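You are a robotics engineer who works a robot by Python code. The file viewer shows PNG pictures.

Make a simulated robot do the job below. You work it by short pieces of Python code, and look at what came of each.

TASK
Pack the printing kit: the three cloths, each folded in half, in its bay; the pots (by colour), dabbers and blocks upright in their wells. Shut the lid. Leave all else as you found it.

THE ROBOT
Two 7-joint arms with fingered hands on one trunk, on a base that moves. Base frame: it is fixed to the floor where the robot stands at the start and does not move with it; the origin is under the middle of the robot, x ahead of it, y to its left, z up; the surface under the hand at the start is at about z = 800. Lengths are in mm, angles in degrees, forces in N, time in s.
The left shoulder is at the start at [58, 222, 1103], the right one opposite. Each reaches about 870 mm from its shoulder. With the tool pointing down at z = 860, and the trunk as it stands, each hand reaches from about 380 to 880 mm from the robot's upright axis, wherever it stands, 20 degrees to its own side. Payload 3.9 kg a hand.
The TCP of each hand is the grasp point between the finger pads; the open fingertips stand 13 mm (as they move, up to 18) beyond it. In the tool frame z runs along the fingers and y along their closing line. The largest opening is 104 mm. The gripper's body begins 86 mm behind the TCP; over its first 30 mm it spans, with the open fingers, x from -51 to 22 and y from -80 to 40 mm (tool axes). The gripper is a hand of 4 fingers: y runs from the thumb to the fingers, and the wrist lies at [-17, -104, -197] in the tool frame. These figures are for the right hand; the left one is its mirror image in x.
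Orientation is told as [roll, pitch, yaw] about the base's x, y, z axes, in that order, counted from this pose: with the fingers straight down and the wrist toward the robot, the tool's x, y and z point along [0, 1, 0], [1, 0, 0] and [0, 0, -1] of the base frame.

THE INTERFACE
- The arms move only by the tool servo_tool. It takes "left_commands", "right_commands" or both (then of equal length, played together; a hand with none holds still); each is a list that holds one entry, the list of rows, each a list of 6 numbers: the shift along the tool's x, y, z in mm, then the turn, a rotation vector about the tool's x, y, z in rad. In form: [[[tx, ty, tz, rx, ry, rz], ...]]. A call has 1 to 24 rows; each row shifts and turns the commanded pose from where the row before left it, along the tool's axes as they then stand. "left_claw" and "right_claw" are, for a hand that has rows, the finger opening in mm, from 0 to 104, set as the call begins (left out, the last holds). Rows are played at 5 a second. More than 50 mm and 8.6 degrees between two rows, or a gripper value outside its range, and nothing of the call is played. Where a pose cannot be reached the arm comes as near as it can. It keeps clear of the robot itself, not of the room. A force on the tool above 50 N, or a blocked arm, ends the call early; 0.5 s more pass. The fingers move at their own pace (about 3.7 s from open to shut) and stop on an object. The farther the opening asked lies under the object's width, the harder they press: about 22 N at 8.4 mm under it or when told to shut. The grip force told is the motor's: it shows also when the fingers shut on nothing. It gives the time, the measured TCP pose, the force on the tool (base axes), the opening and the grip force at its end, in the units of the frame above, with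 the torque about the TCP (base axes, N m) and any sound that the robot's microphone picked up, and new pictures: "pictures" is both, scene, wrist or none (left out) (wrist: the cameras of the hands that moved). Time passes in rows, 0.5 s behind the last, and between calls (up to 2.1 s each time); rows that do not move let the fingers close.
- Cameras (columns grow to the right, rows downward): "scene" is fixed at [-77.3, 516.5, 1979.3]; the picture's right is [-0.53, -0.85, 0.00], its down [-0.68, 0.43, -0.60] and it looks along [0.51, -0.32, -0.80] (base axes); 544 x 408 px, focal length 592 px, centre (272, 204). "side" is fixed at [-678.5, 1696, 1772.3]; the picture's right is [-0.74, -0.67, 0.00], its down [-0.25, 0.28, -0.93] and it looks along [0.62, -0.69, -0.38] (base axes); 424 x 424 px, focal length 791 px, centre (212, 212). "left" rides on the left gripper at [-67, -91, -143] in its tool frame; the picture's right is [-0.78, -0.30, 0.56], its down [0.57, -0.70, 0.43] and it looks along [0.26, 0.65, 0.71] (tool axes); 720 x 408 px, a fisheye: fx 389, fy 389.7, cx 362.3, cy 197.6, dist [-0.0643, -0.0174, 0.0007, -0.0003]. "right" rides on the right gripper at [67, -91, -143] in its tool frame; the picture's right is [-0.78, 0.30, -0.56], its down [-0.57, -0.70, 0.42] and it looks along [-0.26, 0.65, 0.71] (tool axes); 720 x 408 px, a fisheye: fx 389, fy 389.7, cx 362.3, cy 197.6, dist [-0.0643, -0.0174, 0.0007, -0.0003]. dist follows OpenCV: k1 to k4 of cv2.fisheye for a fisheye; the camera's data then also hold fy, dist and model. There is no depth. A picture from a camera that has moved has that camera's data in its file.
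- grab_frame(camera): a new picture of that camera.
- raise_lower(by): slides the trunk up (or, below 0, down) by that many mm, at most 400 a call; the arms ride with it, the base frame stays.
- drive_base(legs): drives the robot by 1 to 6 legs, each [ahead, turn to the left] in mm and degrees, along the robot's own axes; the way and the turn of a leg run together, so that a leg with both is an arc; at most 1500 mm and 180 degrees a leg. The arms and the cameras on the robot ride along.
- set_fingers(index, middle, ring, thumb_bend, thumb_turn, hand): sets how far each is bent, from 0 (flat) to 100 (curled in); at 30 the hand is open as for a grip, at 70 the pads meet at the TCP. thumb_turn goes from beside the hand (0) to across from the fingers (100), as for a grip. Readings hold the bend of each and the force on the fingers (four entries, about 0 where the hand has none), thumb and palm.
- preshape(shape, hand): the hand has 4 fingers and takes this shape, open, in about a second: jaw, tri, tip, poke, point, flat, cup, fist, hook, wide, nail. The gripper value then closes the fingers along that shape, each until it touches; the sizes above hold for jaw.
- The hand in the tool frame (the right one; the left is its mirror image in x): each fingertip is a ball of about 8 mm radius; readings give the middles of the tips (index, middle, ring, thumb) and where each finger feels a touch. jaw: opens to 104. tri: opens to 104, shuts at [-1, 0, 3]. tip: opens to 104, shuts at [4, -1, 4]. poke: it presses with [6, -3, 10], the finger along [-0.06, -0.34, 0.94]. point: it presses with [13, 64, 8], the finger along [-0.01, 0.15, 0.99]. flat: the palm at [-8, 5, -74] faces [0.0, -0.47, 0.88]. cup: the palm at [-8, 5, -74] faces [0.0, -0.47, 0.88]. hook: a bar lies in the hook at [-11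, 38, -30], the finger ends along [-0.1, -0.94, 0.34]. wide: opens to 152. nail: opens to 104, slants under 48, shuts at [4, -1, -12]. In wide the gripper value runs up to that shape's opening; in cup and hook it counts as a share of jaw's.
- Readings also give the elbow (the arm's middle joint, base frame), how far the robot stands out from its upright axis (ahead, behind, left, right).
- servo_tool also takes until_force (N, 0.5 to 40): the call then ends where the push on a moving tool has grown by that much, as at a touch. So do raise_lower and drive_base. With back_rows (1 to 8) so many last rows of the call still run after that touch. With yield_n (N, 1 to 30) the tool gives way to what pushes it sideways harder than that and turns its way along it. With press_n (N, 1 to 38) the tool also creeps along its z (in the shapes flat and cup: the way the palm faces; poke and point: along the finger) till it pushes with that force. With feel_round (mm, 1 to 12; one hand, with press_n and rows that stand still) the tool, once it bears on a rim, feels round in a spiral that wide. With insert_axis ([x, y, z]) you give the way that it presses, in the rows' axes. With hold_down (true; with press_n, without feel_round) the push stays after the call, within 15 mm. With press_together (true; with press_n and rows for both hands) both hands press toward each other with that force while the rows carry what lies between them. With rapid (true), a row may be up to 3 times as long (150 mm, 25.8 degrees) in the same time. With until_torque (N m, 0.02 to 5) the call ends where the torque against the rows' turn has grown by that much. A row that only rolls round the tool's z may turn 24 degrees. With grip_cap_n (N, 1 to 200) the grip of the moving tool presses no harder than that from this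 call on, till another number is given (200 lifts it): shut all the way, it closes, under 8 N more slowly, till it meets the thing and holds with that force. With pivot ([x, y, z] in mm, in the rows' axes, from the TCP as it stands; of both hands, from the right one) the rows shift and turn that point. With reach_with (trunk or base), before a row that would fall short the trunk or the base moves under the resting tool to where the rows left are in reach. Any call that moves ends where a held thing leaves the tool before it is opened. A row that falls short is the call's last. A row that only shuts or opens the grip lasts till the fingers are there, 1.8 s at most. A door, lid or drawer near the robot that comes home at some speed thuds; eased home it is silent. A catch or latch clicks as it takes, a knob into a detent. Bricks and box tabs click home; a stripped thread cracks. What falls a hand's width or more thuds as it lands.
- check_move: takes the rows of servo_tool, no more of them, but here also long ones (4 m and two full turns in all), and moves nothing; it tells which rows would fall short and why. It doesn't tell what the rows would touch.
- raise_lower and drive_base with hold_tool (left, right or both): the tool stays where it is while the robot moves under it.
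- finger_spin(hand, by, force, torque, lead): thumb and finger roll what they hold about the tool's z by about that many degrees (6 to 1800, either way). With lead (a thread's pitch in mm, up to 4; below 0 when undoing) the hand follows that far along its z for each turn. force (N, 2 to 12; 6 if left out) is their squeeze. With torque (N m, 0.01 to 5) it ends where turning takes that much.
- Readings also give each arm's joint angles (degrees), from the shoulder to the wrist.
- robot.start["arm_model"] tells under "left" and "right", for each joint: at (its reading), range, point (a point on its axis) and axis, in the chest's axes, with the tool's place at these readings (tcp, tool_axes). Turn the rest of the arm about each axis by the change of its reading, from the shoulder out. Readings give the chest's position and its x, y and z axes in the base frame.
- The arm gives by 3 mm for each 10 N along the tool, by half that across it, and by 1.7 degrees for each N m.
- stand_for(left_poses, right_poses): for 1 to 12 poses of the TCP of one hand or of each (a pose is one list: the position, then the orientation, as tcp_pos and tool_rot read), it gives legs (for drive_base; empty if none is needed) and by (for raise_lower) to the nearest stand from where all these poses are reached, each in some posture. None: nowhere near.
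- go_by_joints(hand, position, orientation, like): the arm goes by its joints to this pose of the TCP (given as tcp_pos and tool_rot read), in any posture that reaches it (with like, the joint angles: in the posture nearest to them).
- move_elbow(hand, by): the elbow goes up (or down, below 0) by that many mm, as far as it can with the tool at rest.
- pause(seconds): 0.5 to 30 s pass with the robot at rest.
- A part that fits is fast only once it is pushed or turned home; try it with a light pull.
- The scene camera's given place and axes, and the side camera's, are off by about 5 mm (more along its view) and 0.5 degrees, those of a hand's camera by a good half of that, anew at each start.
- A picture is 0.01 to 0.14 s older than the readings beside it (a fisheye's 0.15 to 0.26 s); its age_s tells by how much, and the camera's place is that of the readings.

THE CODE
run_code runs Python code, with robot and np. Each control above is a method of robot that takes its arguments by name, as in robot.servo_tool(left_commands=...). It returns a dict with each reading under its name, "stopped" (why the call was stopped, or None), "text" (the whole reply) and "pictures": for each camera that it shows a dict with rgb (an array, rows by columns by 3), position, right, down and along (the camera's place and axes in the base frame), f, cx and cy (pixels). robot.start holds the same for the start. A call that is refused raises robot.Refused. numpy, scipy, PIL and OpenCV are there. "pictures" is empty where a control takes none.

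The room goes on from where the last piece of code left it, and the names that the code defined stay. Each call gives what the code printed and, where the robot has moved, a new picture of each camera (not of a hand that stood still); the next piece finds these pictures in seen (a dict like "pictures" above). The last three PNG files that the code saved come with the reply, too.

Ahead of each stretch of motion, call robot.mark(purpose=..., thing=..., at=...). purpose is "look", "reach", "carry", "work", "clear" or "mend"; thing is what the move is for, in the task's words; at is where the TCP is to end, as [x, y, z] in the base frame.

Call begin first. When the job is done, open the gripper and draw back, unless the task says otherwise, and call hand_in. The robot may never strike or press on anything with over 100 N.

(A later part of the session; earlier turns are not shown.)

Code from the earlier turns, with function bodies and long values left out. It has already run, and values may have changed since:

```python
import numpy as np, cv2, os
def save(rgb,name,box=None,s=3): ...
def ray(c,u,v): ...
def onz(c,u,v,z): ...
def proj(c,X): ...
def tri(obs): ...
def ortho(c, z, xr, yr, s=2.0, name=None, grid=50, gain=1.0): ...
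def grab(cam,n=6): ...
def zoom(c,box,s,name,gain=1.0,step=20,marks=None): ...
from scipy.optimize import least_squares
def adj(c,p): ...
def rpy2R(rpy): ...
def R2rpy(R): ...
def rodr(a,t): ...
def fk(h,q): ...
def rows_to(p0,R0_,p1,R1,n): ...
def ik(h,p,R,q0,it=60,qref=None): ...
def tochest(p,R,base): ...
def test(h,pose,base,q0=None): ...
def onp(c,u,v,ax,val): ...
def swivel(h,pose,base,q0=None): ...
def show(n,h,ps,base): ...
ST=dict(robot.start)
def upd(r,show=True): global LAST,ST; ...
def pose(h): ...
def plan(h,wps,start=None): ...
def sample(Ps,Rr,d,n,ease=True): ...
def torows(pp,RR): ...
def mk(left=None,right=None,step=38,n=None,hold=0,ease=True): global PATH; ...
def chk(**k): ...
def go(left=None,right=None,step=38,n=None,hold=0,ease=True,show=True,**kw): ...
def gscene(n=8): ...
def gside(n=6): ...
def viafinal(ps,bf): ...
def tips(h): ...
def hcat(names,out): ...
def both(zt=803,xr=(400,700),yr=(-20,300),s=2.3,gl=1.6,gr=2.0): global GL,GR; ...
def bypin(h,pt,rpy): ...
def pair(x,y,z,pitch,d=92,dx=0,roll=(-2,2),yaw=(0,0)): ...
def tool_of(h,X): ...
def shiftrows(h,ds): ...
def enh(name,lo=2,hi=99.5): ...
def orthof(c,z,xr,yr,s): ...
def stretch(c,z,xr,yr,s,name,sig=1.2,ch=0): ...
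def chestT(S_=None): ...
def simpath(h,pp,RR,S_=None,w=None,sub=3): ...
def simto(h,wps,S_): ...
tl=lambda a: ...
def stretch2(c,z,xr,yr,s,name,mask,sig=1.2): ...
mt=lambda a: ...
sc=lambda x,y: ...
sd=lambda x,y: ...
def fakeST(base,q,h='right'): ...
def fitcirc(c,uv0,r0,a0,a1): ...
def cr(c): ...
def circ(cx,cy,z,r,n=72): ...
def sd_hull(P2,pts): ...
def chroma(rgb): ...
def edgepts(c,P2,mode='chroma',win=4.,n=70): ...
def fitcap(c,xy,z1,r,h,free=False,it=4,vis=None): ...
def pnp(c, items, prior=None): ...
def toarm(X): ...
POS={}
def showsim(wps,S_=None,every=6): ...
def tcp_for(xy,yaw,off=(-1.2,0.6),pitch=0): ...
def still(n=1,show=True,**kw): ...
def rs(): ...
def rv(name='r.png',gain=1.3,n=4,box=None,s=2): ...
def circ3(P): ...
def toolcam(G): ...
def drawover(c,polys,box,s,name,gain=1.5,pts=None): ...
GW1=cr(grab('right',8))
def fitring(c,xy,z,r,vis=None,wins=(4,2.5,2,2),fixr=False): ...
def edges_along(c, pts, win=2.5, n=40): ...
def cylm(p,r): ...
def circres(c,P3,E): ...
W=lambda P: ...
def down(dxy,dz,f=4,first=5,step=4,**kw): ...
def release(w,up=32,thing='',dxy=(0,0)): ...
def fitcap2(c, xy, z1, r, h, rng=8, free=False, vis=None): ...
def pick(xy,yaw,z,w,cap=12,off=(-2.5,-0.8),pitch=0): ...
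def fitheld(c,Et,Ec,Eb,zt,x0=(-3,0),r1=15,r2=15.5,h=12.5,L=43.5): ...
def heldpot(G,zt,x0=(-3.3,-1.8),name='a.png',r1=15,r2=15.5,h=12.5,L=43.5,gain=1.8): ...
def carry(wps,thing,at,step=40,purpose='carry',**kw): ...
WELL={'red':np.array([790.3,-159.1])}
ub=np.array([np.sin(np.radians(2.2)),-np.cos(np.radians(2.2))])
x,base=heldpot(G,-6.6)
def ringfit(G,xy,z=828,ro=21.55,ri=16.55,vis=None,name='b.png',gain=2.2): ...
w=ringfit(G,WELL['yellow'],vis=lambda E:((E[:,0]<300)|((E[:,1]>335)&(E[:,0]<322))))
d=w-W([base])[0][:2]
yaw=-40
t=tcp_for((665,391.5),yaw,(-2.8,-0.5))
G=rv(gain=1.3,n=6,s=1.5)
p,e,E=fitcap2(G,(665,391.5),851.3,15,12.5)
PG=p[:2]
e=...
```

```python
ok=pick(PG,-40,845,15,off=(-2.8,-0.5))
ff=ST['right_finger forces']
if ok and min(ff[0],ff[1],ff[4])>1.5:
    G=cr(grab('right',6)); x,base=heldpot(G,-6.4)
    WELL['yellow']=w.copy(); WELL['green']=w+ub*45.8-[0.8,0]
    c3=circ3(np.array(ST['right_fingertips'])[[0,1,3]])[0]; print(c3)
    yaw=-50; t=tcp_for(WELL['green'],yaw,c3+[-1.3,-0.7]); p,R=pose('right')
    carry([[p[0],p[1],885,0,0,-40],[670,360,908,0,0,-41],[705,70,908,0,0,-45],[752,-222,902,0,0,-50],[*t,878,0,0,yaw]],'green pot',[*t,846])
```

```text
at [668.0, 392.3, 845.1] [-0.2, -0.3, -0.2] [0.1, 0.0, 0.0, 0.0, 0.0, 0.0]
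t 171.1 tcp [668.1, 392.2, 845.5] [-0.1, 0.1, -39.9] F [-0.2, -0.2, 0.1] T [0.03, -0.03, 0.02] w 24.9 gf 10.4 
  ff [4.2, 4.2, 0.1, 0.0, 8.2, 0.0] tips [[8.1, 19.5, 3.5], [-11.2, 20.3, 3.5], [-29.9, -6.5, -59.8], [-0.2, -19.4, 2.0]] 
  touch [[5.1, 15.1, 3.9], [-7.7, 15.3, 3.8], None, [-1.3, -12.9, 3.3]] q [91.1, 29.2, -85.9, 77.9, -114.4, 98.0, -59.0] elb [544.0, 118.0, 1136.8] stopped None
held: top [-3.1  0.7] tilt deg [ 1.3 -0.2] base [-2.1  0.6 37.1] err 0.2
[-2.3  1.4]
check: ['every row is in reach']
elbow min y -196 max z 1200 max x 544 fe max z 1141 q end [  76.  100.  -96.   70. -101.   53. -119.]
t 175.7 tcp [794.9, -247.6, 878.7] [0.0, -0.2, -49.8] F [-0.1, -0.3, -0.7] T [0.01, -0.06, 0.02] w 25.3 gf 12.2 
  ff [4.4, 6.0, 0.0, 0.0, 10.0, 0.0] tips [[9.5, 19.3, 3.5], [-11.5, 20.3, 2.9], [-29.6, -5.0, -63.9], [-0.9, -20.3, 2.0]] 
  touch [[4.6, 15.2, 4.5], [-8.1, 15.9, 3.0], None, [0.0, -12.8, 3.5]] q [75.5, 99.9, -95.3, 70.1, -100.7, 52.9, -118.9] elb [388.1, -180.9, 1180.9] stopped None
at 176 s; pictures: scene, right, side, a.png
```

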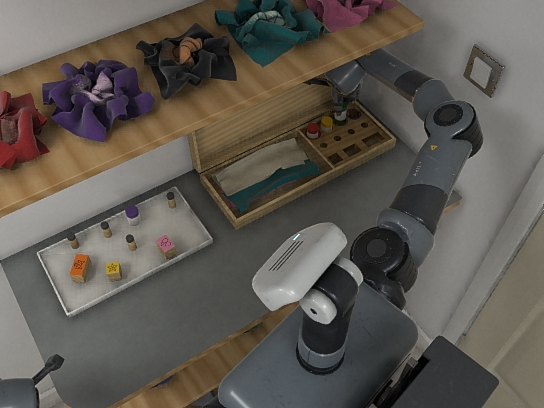

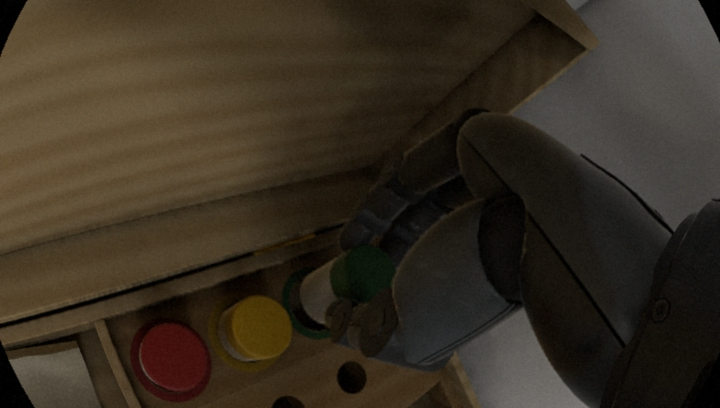

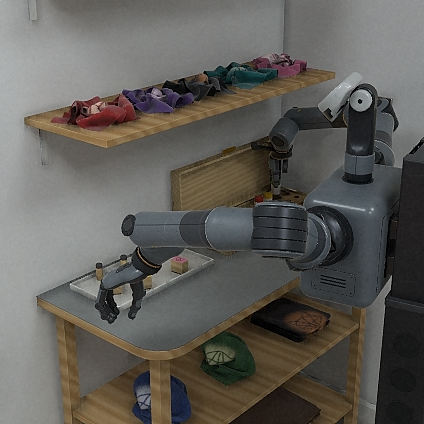

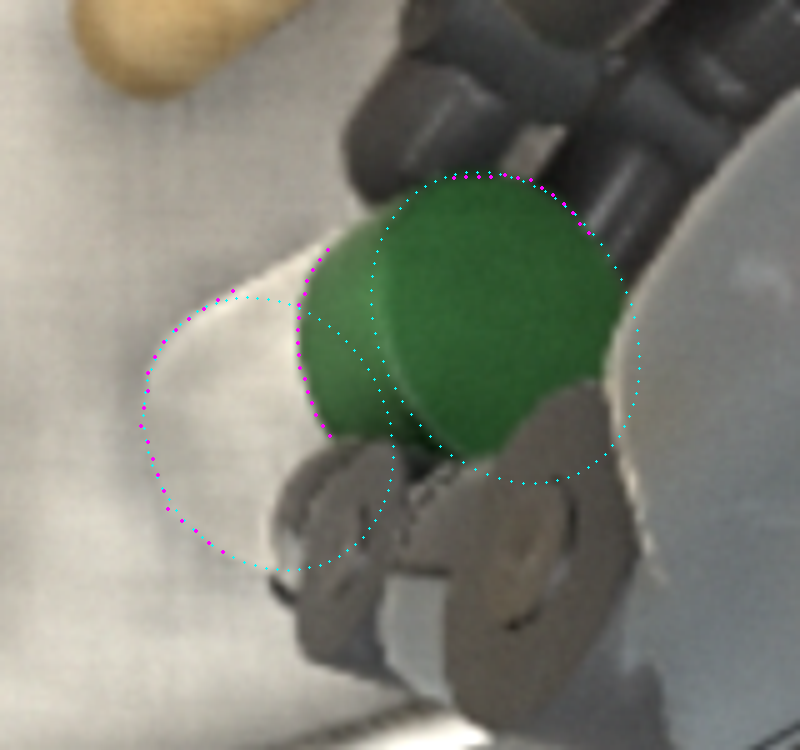

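```python
G=cr(grab('right',8)); x,base=heldpot(G,-6.4)
w=ringfit(G,WELL['green'],vis=lambda E:((E[:,0]<300)|((E[:,1]>335)&(E[:,0]<322))))
p,R=pose('right'); print('base',W([base]),'tcp',p, 'd',w-W([base])[0][:2])
```

```text
held: top [-3.3  0.9] tilt deg [ 0.2 -0.7] base [-3.1  0.4 37.1] err 0.15
ring [ 792.1 -251.2] 41 0.23
base [[ 792.9 -250.   841.6]] tcp [ 794.9 -247.6  878.7] d [-0.8 -1.2]
at 176 s; pictures: a.png, b.png
```

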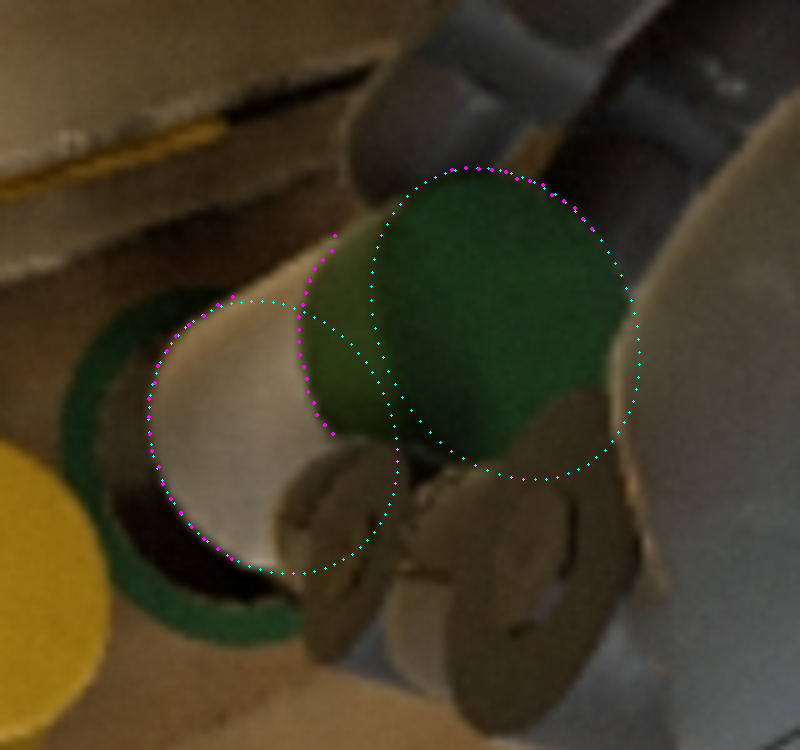

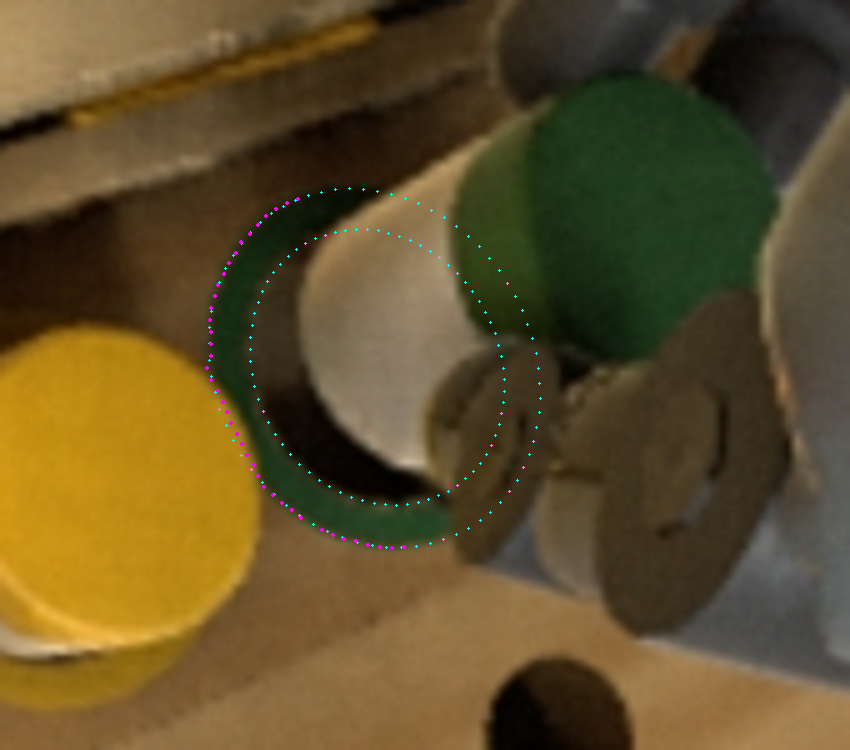

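```python
GW5=G; STW5=dict(ST); WELL['green']=w.copy()
down(w-W([base])[0][:2],36); rs()
```

```text
t 178.4 tcp [794.1, -248.3, 844.8] [0.1, -0.3, -49.8] F [-0.1, -0.5, 0.4] T [0.02, -0.05, 0.02] w 25.6 gf 12.1 
  ff [4.6, 6.2, 0.0, 0.0, 10.4, 0.0] tips [[9.2, 19.0, 4.1], [-11.5, 20.3, 2.9], [-29.6, -5.0, -63.9], [-0.9, -20.3, 2.0]] 
  touch [[5.2, 15.5, 4.3], [-7.8, 16.4, 3.4], None, [-1.2, -12.4, 1.4]] q [72.2, 97.7, -96.3, 69.2, -101.2, 48.9, -116.2] elb [397.1, -178.9, 1172.0] stopped stopped in row 9 (right hand): the force on the tool changed by as much as was asked; the commanded pose now lies on the row's line, as far along as the tool got
  >> stopped in row 9 (right hand): the force on the tool changed by as much as was asked; the commanded pose now lies on the row's line, as far along as the tool got
at 178 s; pictures: scene, right, side
```

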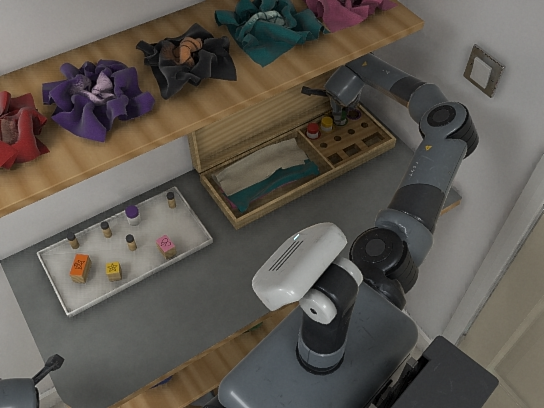

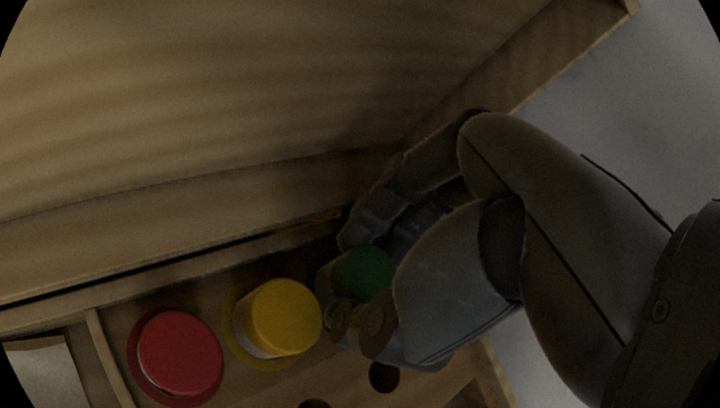

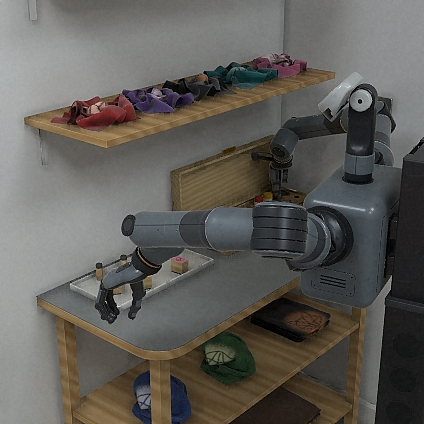

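```python
GW6=cr(grab('right',8)); STW6=dict(ST)
zoom(GW6,(320,0,660,280),3.6,'a.png',gain=2.6,step=20)
zoom(GW5,(320,0,660,280),3.6,'b.png',gain=2.6,step=20)
zoom(GW1,(320,0,660,280),3.6,'c.png',gain=2,step=20)
```

```text
at 178 s; pictures: a.png, b.png, c.png
```

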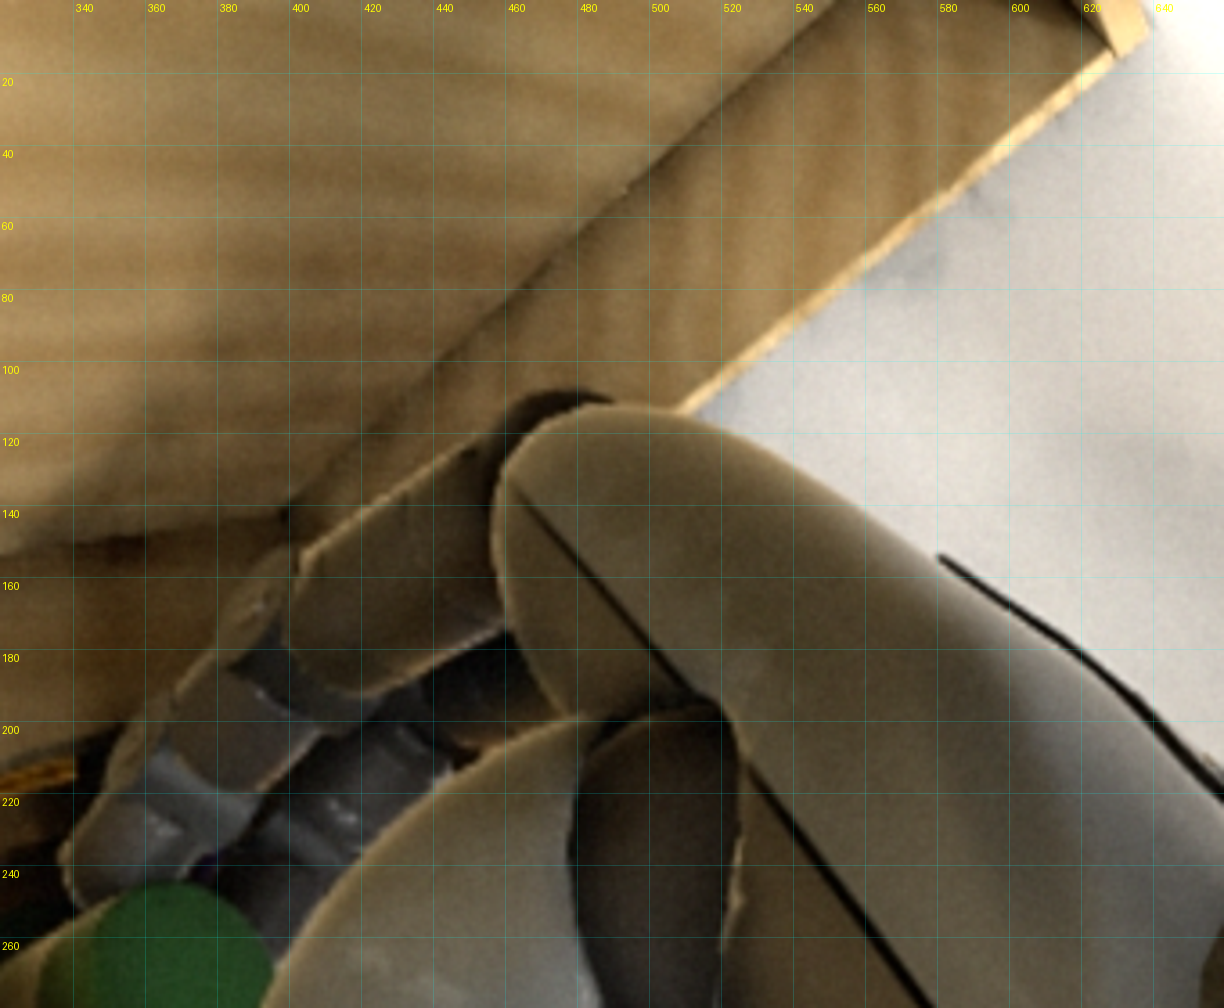

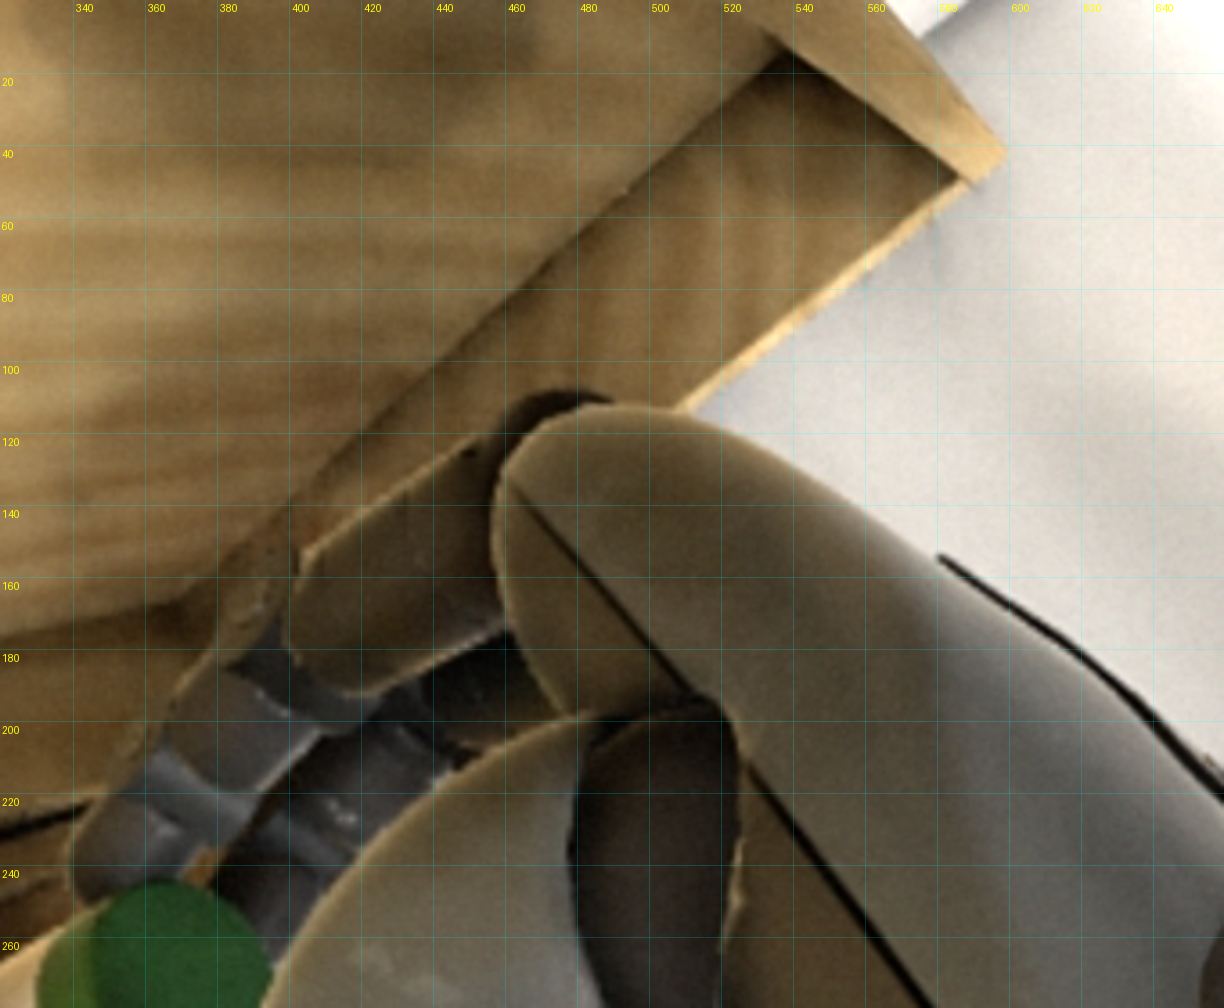

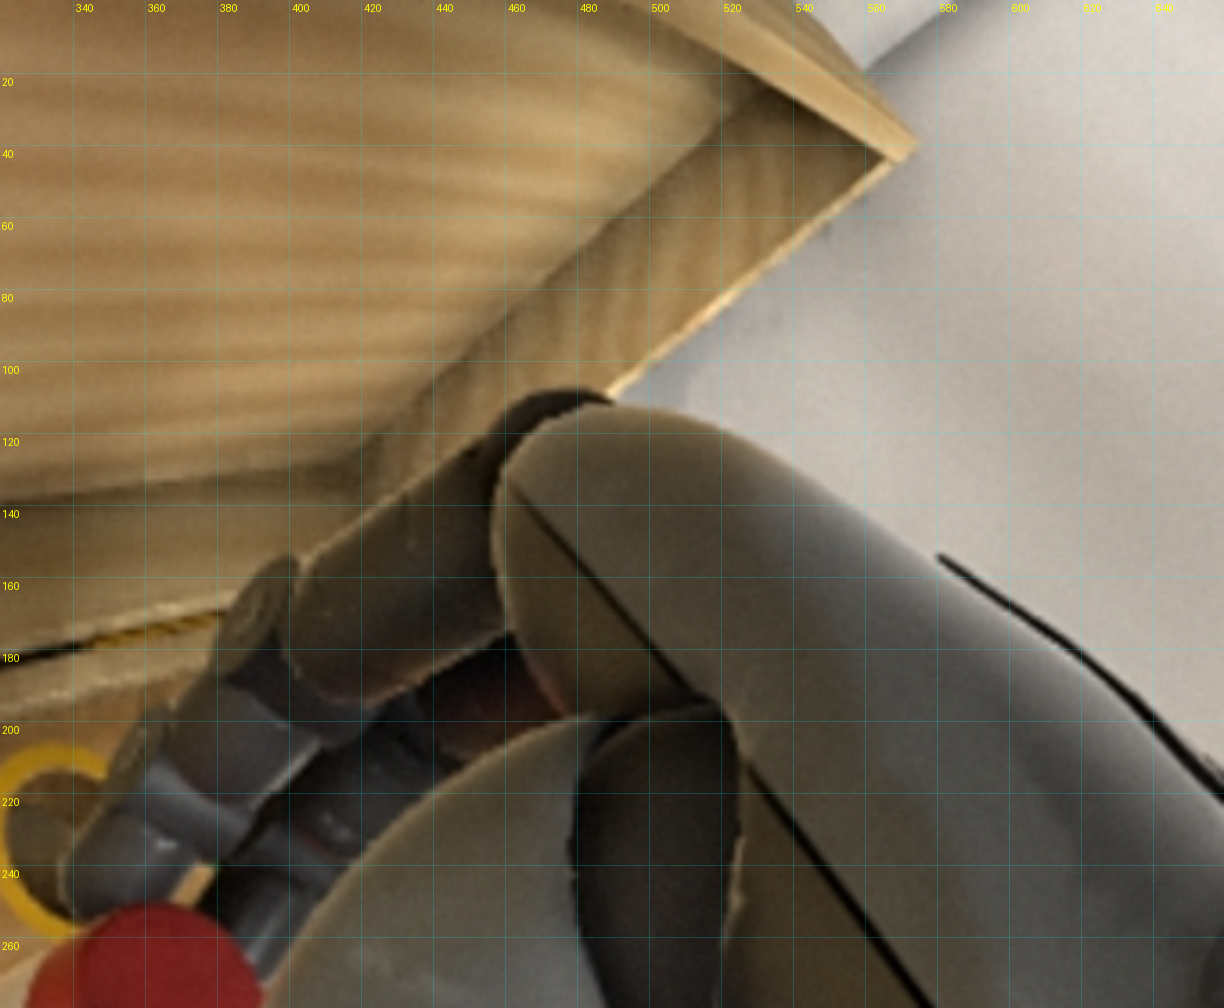

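```python
print('inner top corner',tri([(GW6,628.5,13),(GW5,586,48.5),(GW1,565.5,42.5)]))
print('outer top corner',tri([(GW6,638.5,9),(GW5,599,42),(GW1,574.5,39.5)]))
print('inner bottom back',tri([(GW6,398,143),(GW1,419,126.5)]))
CT=toolcam(GW6)
def onx(c,u,v,x):
    o=np.array(c['position']); d=ray(c,u,v); d=d[1] if isinstance(d,tuple) else d
    return o+d*(x-o[0])/d[0]
for nm,uv in [('dip',(355,210)),('pip',(390,168)),('mcp',(472,125)),('tip',(356,240))]:
    print(nm,[np.round(onx(CT,*uv,x_),1) for x_ in (9,19,22)])
print(robot.start.keys())
```

```text
inner top corner (array([ 841. , -325.2, 1008. ]), [0.7640846073274681, 1.022102775741872, 1.7795567905849607])
outer top corner (array([ 841.4, -332.4, 1015.8]), [0.5935988950867483, 0.7721396799243961, 1.267071002908287])
inner bottom back (array([ 834.2, -251.9,  897.3]), [0.7873411192771084, 0.7873411192771474])
dip [array([ 9. , 44.5, 14.4]), array([ 19. ,  20.9, -13.1]), array([ 22. ,  13.8, -21.3])]
pip [array([  9. ,  61.9, -10.3]), array([ 19. ,  35.3, -33.4]), array([ 22. ,  27.3, -40.4])]
mcp [array([  9. ,  42.1, -73.7]), array([ 19. ,  18.9, -85.7]), array([ 22. ,  12. , -89.4])]
tip [array([ 9. , 14.7, -3.1]), array([ 19. ,  -3.7, -27.5]), array([ 22. ,  -9.2, -34.8])]
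dict_keys(['stopped', 'text', 'time_s', 'left_tcp_pos', 'left_tool_rot', 'left_wrist_force', 'left_torque', 'left_grip_width', 'left_gripper_force', 'left_shape', 'left_bend', 'left_finger forces', 'left_fingertips', 'left_joint angles', 'left_elbow', 'right_tcp_pos', 'right_tool_rot', 'right_wrist_force', 'right_torque', 'right_grip_width', 'right_gripper_force', 'right_shape', 'right_bend', 'right_finger forces', 'right_fingertips', 'right_joint angles', 'right_elbow', 'trunk travel left (down, up)', 'robot x, y, heading', 'stands out', 'chest position', 'chest axes', 'pictures', 'arm_model'])
at 178 s; pictures: none, as the robot has not moved
```

```python
release(33,36,'green pot'); print(ST['right_tcp_pos'],ST['right_wrist_force'])
yaw=-40; t=tcp_for((785.5,358),yaw,(-2.8,0))
carry([[765,-180,897,0,-1,-48],[755,100,900,0,-4,-44],[778,310,890,0,-6.5,-41],[*t,876,0,-7,yaw]],'purple pot',[*t,846],purpose='reach',right_claw=44)
```

```text
[793.9, -249.7, 880.2] [-0.4, -0.3, -0.3]
check: ['every row is in reach']
elbow min y -189 max z 1194 max x 546 fe max z 1130 q end [  92.   28.  -85.   60. -123.   94.  -75.]
t 184.1 tcp [788.6, 361.0, 877.4] [0.1, -7.0, -40.1] F [-0.4, -0.6, -0.4] T [0.06, -0.09, 0.07] w 43.6 gf 0.0 
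  ff [0.1, 0.0, 0.0, 0.0, 0.0, 0.0] tips [[8.9, 29.8, 4.3], [-10.4, 29.5, 3.7], [-29.3, -7.1, -53.6], [-0.3, -31.2, 3.0]] 
  touch None q [91.9, 27.8, -85.1, 59.0, -122.4, 93.4, -75.4] elb [542.0, 126.0, 1140.1] stopped None
at 184 s; pictures: scene, right, side
```

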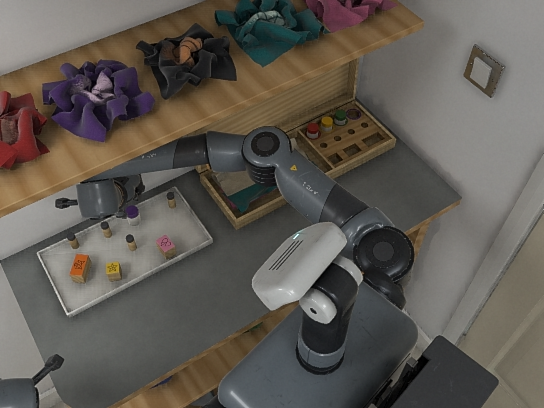

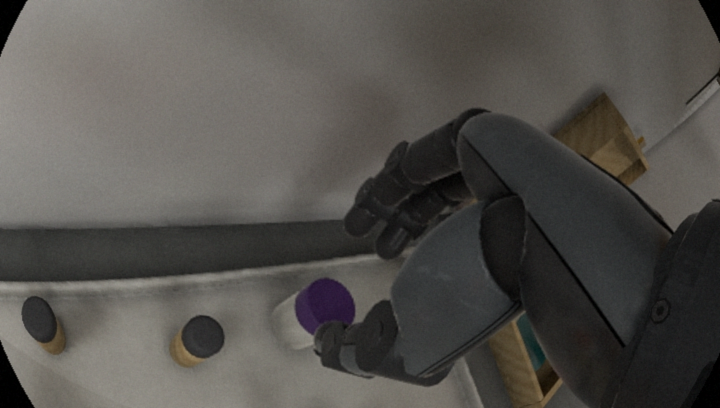

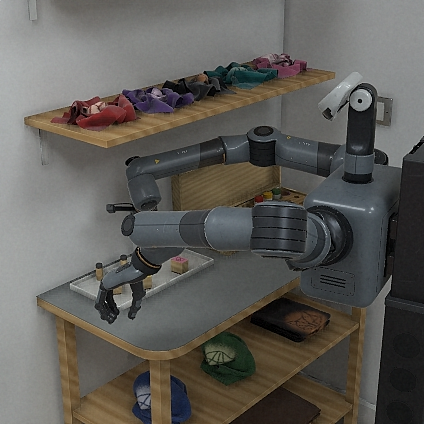

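```python
G=cr(grab('right',6))
for z in (849,851,853):
    p,e,E=fitcap2(G,(785.5,358),z,15,12.5,free=True); print(z,np.round(p,1),round(e,2))
p,e,E=fitcap2(G,(785.5,358),851.3,15,12.5); print(p,e,tool_of('right',[p[0],p[1],851.3])); PG=p[:2]
drawover(G,[circ(p[0],p[1],851.3,15),circ(p[0],p[1],807.8,15.5)],(240,210,430,360),4,'a.png',gain=1.6,pts=E)
for k in ('d3','d4'):
    q,e,E=fitcap2(G,POS[k],851.3,9,9.5,free=True); print(k,np.round(q,1),round(e,2))
GT4=G; STT4=dict(ST)
```

```text
849 [784.2 359.2  14.9  13.1] 0.2
851 [783.8 360.7  14.7  12.9] 0.2
853 [783.3 362.2  14.5  12.8] 0.2
[783.5 361.   15.   12.5] 0.4302685024383095 [-3.3 -7.1 25.4]
d3 [778.1 431.    8.9   8.8] 0.1
d4 [788.  508.8   9.    8.2] 0.07
at 184 s; pictures: a.png
```

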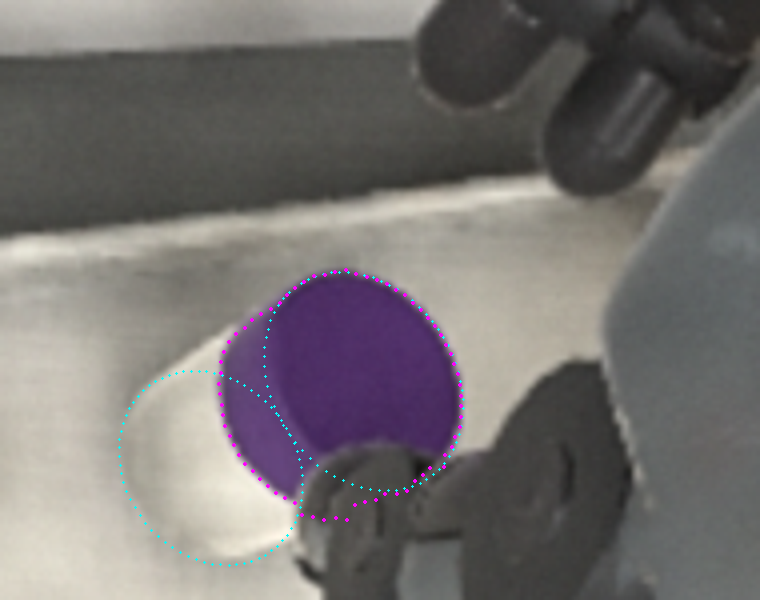

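```python
def levelR():
    return rpy2R([0,0,ST['right_tool_rot'][2]])
def toolcam(G):
    p,_=pose('right'); R=levelR(); c=dict(G); c['position']=R.T@(np.array(G['position'])-p)
    for k in('right','down','along'): c[k]=R.T@np.array(G[k])
    return c
def W(P):
    p,_=pose('right'); return (levelR()@np.asarray(P,float).T).T+p
ok=pick((784.0,360.0),-40,844.5,15,off=(-2.8,0.2),pitch=-7)
ff=ST['right_finger forces']
if ok and min(ff[0],ff[1],ff[4])>1.5:
    G=cr(grab('right',6)); ZTH=ST['right_tcp_pos'][2]-850.3; x,base=heldpot(G,ZTH,x0=(-2.8,0.3))
    WELL['purple']=WELL['green']+ub*46
    yaw=-41; t=tcp_for(WELL['purple'],yaw,x[:2]); p,R=pose('right'); print(t)
    carry([[p[0],p[1],885,0,-7,-40],[770,325,908,0,-7,-40],[735,30,908,0,-7,-40],[750,-268,902,0,-7,-41],[*t,878,0,-7,yaw]],'purple pot',[*t,846])
```

```text
at [785.8, 362.4, 844.1] [-0.1, -0.3, 0.0] [0.0, 0.0, 0.0, 0.0, 0.0, 0.0]
t 186.6 tcp [785.8, 362.3, 844.4] [0.2, -6.9, -40.1] F [0.0, -0.5, 0.2] T [0.05, -0.02, 0.03] w 23.2 gf 8.5 
  ff [2.5, 5.4, 0.1, 0.0, 7.3, 0.0] tips [[8.1, 16.8, 3.0], [-10.2, 19.4, 3.1], [-29.6, -6.7, -59.8], [0.3, -21.3, 2.9]] 
  touch [[4.9, 11.4, 3.3], [-8.7, 13.9, 4.1], None, [-2.4, -15.1, 3.6]] q [89.4, 26.0, -86.5, 58.0, -123.5, 91.3, -73.3] elb [542.0, 130.9, 1124.2] stopped None
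held: top [-5.6 -1. ] tilt deg [1.1 0.9] base [-4.7 -0.3 37.6] err 0.42
[ 798.3 -293.6]
check: ['every row is in reach']
elbow min y -201 max z 1202 max x 545 fe max z 1133 q end [  76.  103. -102.   69.  -99.   38. -128.]
t 191.3 tcp [797.8, -294.4, 879.6] [-0.2, -6.9, -41.0] F [-0.6, -0.3, -0.6] T [0.03, -0.1, 0.04] w 21.4 gf 8.1 
  ff [3.1, 6.6, 0.1, 0.0, 9.2, 0.1] tips [[7.5, 16.5, 3.5], [-10.2, 19.4, 3.1], [-29.8, -5.1, -63.5], [0.0, -20.7, 1.7]] 
  touch [[5.1, 10.7, 4.1], [-10.2, 13.6, 3.7], None, [-2.2, -15.3, 2.9]] q [70.0, 103.2, -94.4, 68.6, -99.5, 39.2, -128.9] elb [372.1, -188.9, 1181.1] stopped None
at 191 s; pictures: scene, right, side, a.png
```

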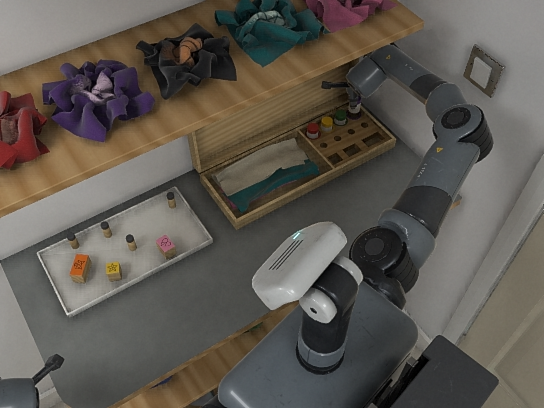

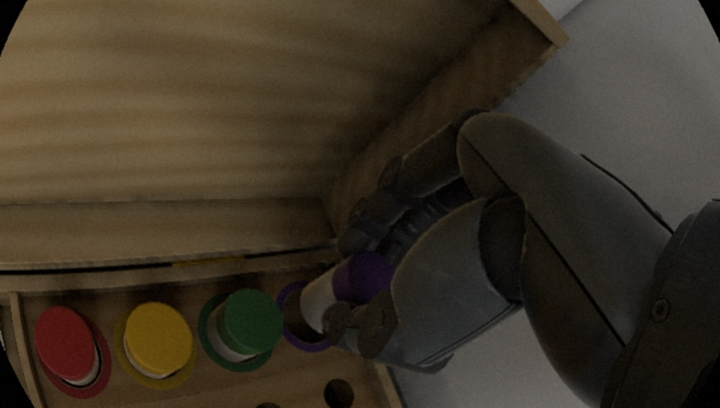

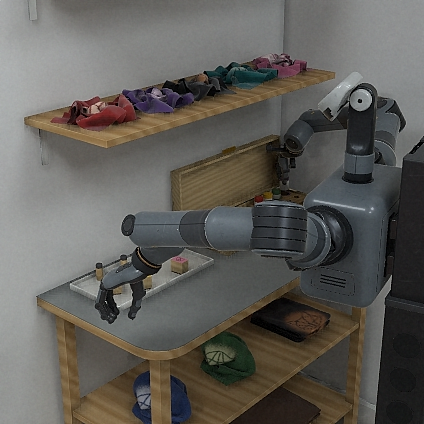

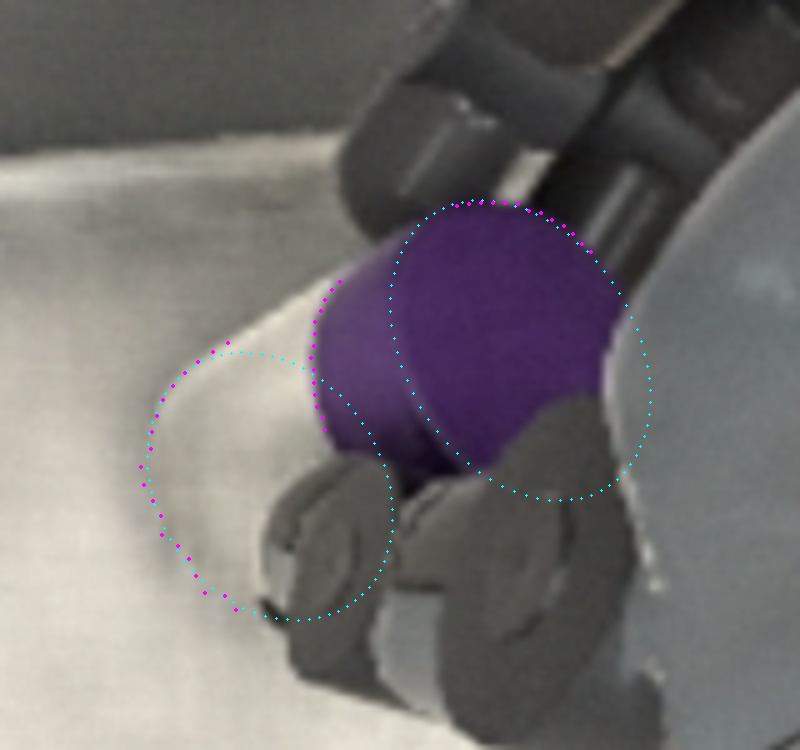

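```python
G=cr(grab('right',10)); x,base=heldpot(G,ZTH,x0=x[:2],gain=2.5)
w=ringfit(G,WELL['purple'],vis=lambda E:((E[:,0]<296)|((E[:,1]>340)&(E[:,0]<318))),gain=3)
p,R=pose('right'); print('base',W([base]),'tcp',p, 'd',w-W([base])[0][:2])
```

```text
held: top [-5.1 -1.1] tilt deg [-0.1  0.8] base [-5.2 -0.5 37.6] err 0.23
ring [ 793.5 -295.9] 44 0.21
base [[ 794. -298.  842.]] tcp [ 797.8 -294.4  879.6] d [-0.5  2.1]
at 191 s; pictures: a.png, b.png
```

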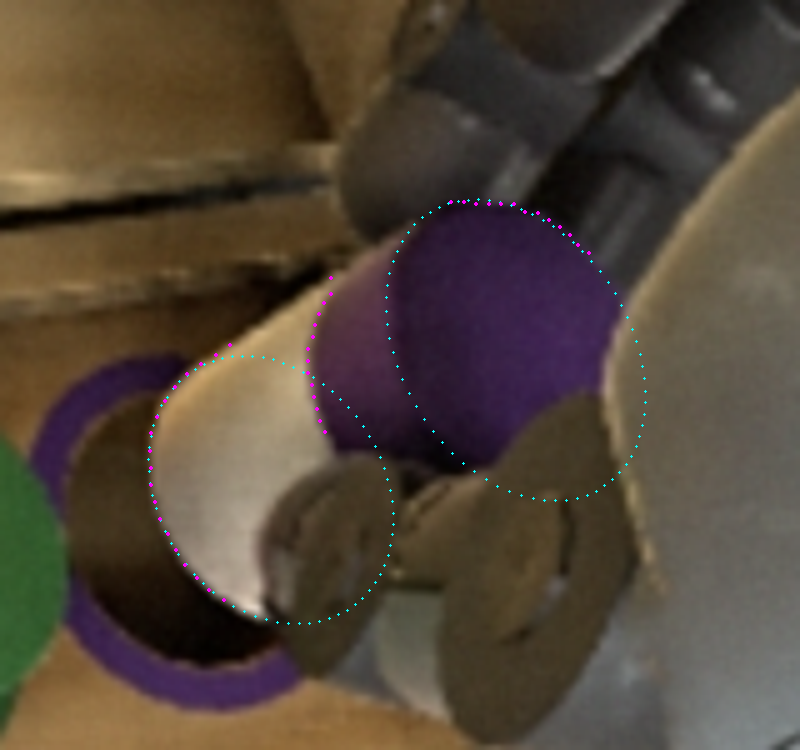

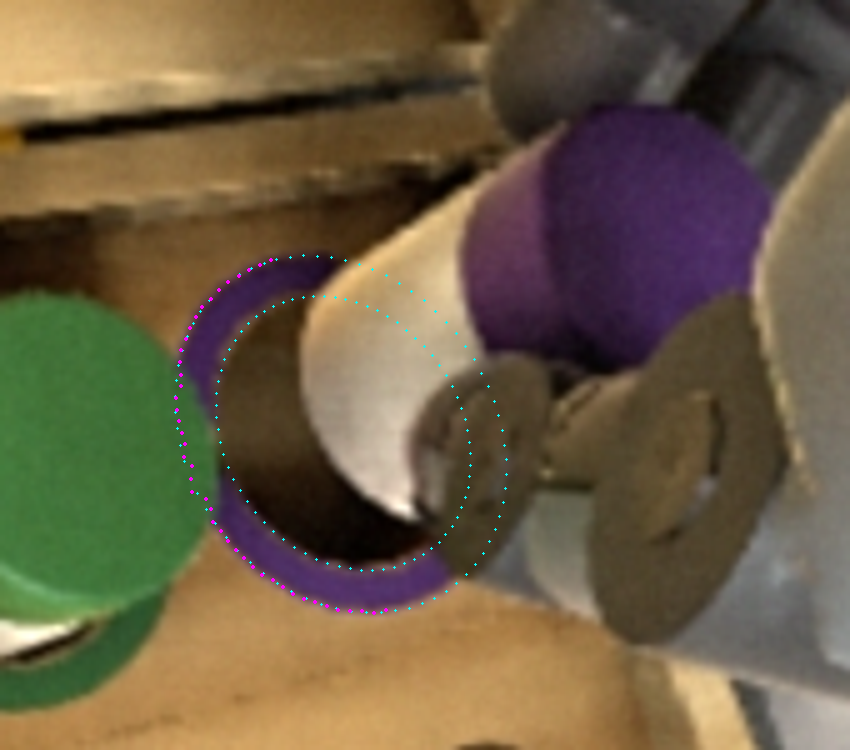

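```python
GW7=G; STW7=dict(ST)
def ringonly(G,xy,z,vis,ro=21.55):
    p_=np.array(xy,float)
    for win in (4,2.5,2):
        Eo,_=edgepts(G,proj(G,circ(*p_,z,ro)),win=win,n=90); Eo=Eo[vis(Eo)]
        s=least_squares(lambda p:circres(G,circ(*p,z,ro),Eo),p_,loss='cauchy',f_scale=.5); p_=s.x
    return p_
for z in (826,828,830):
    a=ringonly(G,WELL['red'],z,lambda E:E[:,1]>362); b=ringonly(G,WELL['yellow'],z,lambda E:E[:,1]>358); c_=ringonly(G,WELL['green'],z,lambda E:(E[:,0]<222)|(E[:,1]>360))
    d_=ringonly(G,WELL['purple'],z,lambda E:((E[:,0]<296)&((E[:,1]<302)|(E[:,1]>333)))|((E[:,1]>340)&(E[:,0]<318)))
    print(z,a,b,c_,d_,np.linalg.norm(a-d_)/3)
```

```text
826 [ 788.9 -159.1] [ 790.4 -204.7] [ 792.2 -250.7] [ 793.9 -296.8] 45.93735733989755
828 [ 788.8 -159.2] [ 790.4 -204.4] [ 792.  -250.2] [ 793.5 -295.8] 45.56472484289807
830 [ 788.8 -159.3] [ 790.3 -204.1] [ 791.6 -249.6] [ 793.2 -294.8] 45.18145876165972
at 191 s; pictures: none, as the robot has not moved
```

```python
WELL['purple']=np.array([793.7,-296.3])
down(WELL['purple']-W([base])[0][:2],38); rs()
for z in (827,):
    print(fitring(GW7,onz(GW7,339,393,z)[:2],z,10,wins=(3,2,2))[:2])
    print(fitring(GW5,onz(GW5,351,377,828)[:2],828,10,wins=(3,2,2))[:2])
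```

```text
t 194.1 tcp [798.1, -292.3, 844.9] [-0.2, -7.0, -41.0] F [-0.5, -0.6, 0.7] T [0.02, -0.03, 0.03] w 22.9 gf 11.8 
  ff [2.8, 8.3, 0.0, 0.1, 10.2, 0.0] tips [[8.3, 15.9, 3.0], [-10.2, 19.4, 3.1], [-29.8, -5.1, -63.5], [0.0, -20.7, 1.7]] 
  touch [[4.7, 10.8, 3.1], [-9.8, 13.8, 3.9], None, [-2.7, -14.8, 3.6]] q [66.9, 100.5, -95.4, 67.6, -101.2, 35.6, -124.8] elb [382.0, -187.0, 1171.1] stopped stopped in row 10 (right hand): the force on the tool changed by as much as was asked; the commanded pose now lies on the row's line, as far along as the tool got
  >> stopped in row 10 (right hand): the force on the tool changed by as much as was asked; the commanded pose now lies on the row's line, as far along as the tool got
(array([ 744.6, -297.4,   10. ]), 0.14392255449175195)
(array([ 742.9, -252.3,   10. ]), 0.09874128061073861)
at 194 s; pictures: scene, right, side
```

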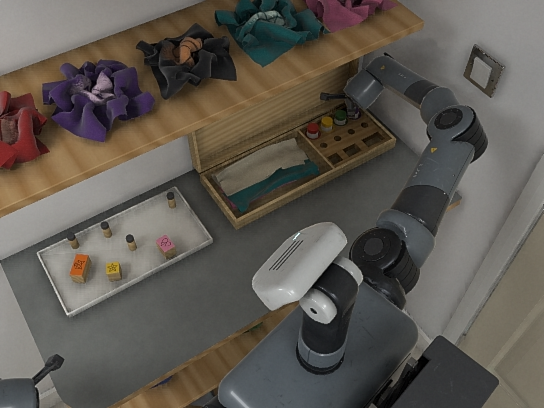

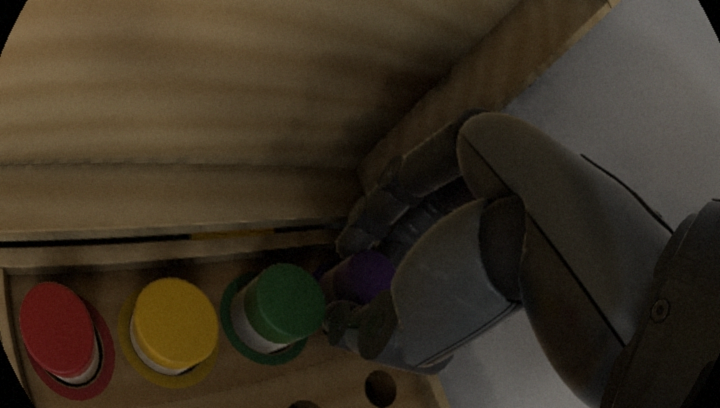

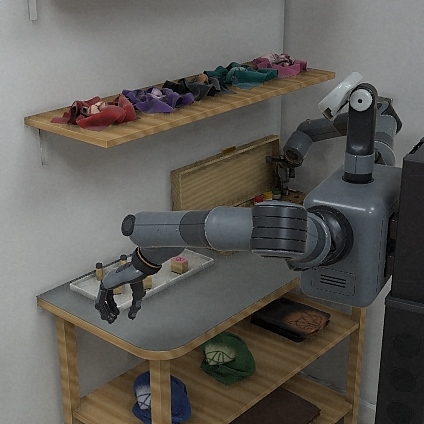

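```python
release(31,36,'purple pot'); print(ST['right_tcp_pos'],ST['right_wrist_force'],ST['right_finger forces'])
yaw=-45; t=tcp_for((780.5,259),yaw,(-2.5,-0.5))
carry([[762,-230,897,0,-5,-42],[750,50,900,0,-2,-44],[773,215,890,0,0,-45],[*t,876,0,0,yaw]],'first dabber',[*t,845],purpose='reach',right_claw=34)
```

```text
[798.5, -292.1, 880.4] [-0.6, -0.4, -0.4] [0.1, 0.0, 0.1, 0.1, 0.1, 0.0]
check: ['every row is in reach']
elbow min y -197 max z 1197 max x 543 fe max z 1131 q end [  86.   47.  -82.   75. -118.   93.  -75.]
t 199.8 tcp [781.4, 260.6, 875.8] [0.0, 0.1, -44.8] F [0.1, -0.5, 0.0] T [0.06, 0.0, 0.04] w 35.9 gf 0.0 
  ff [0.0, 0.0, 0.0, 0.0, 0.1, 0.1] tips [[8.6, 23.8, 3.6], [-11.6, 25.2, 3.1], [-29.8, -7.1, -53.3], [-0.4, -26.2, 2.4]] 
  touch None q [86.6, 47.5, -82.0, 75.7, -117.9, 93.0, -74.5] elb [543.0, 22.9, 1145.0] stopped None
at 200 s; pictures: scene, right, side
```

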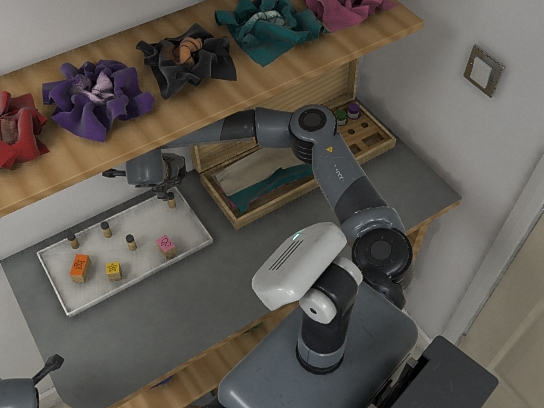

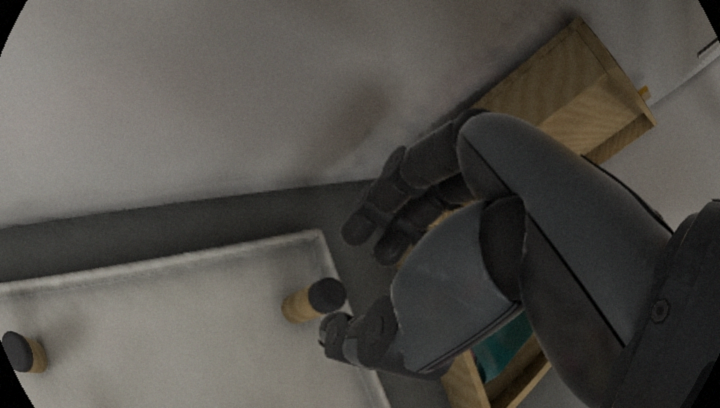

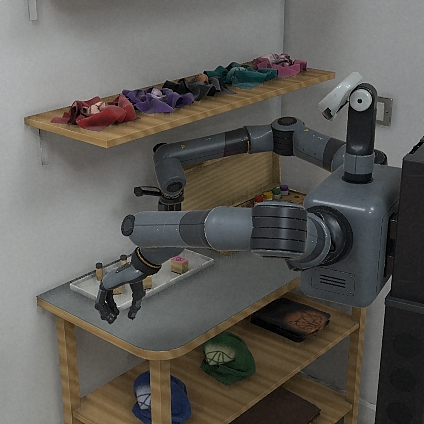

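```python
G=cr(grab('right',8))
def measdab(G,xy,z=851.5):
    for z_ in (z-2,z,z+2):
        p,e,E=fitcap2(G,xy,z_,9,9.5,free=True); print(z_,np.round(p,1),round(e,2))
    p,e,E=fitcap2(G,xy,z,9,9.5); print(p,e,tool_of('right',[p[0],p[1],z]))
    drawover(G,[circ(p[0],p[1],z,9),circ(p[0],p[1],z-9.5,9),circ(p[0],p[1],z-44,9)],(260,240,400,360),6,'a.png',gain=1.8,pts=E)
    return p[:2]
PG=measdab(G,(780.5,259))
```

```text
849.5 [779.8 260.8   9.    9.6] 0.22
851.5 [779.6 262.1   8.9   9.5] 0.22
853.5 [779.4 263.4   8.8   9.4] 0.22
[779.6 262.    9.    9.5] 0.17492585144588357 [-0.3 -2.2 24.3]
at 200 s; pictures: a.png
```

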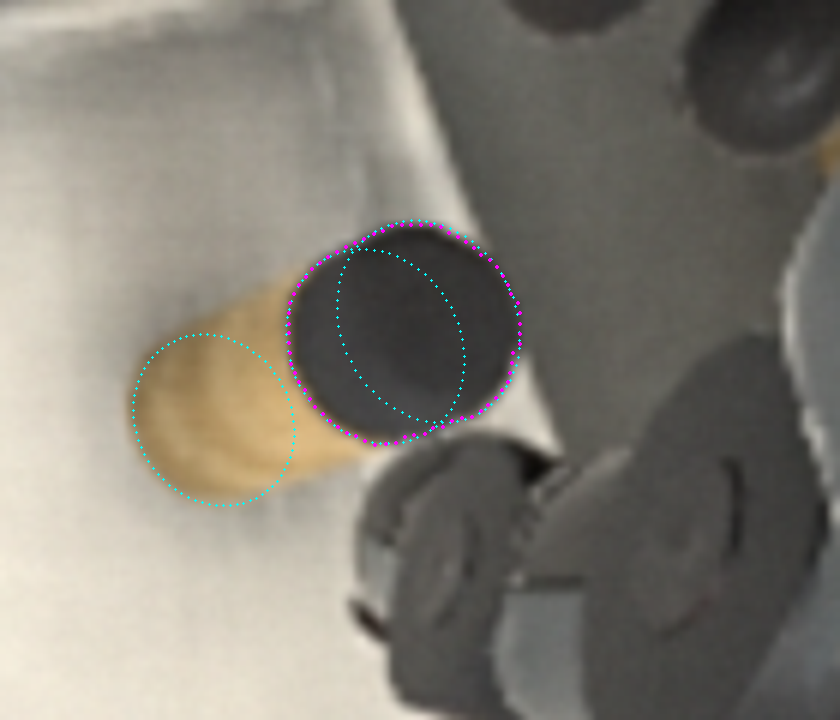

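```python
ok=pick((779.7,261.5),-45,844.5,4,cap=10,off=(-2.6,-0.5))
G=cr(grab('right',6)); zoom(G,(280,210,420,350),6,'a.png',gain=1.8,step=10)
```

```text
at [782.2, 262.9, 844.3] [0.3, -0.5, -0.2] [0.0, 0.0, 0.0, 0.0, 0.0, 0.0]
t 203.0 tcp [782.3, 262.9, 844.5] [0.1, 0.1, -44.8] F [0.0, -0.3, -0.1] T [0.03, -0.01, 0.03] w 12.9 gf 6.9 
  ff [2.3, 3.3, 0.1, 0.0, 5.1, 0.0] tips [[7.9, 10.5, 2.7], [-11.3, 12.5, 4.4], [-29.9, -6.5, -59.1], [0.2, -14.2, 1.4]] 
  touch [[3.4, 5.6, 3.6], [-8.2, 8.5, 3.8], None, [-0.5, -9.2, 2.9]] q [84.4, 45.5, -83.2, 74.2, -119.4, 90.6, -72.9] elb [545.0, 29.2, 1130.0] stopped None
at 203 s; pictures: scene, right, side, a.png
```

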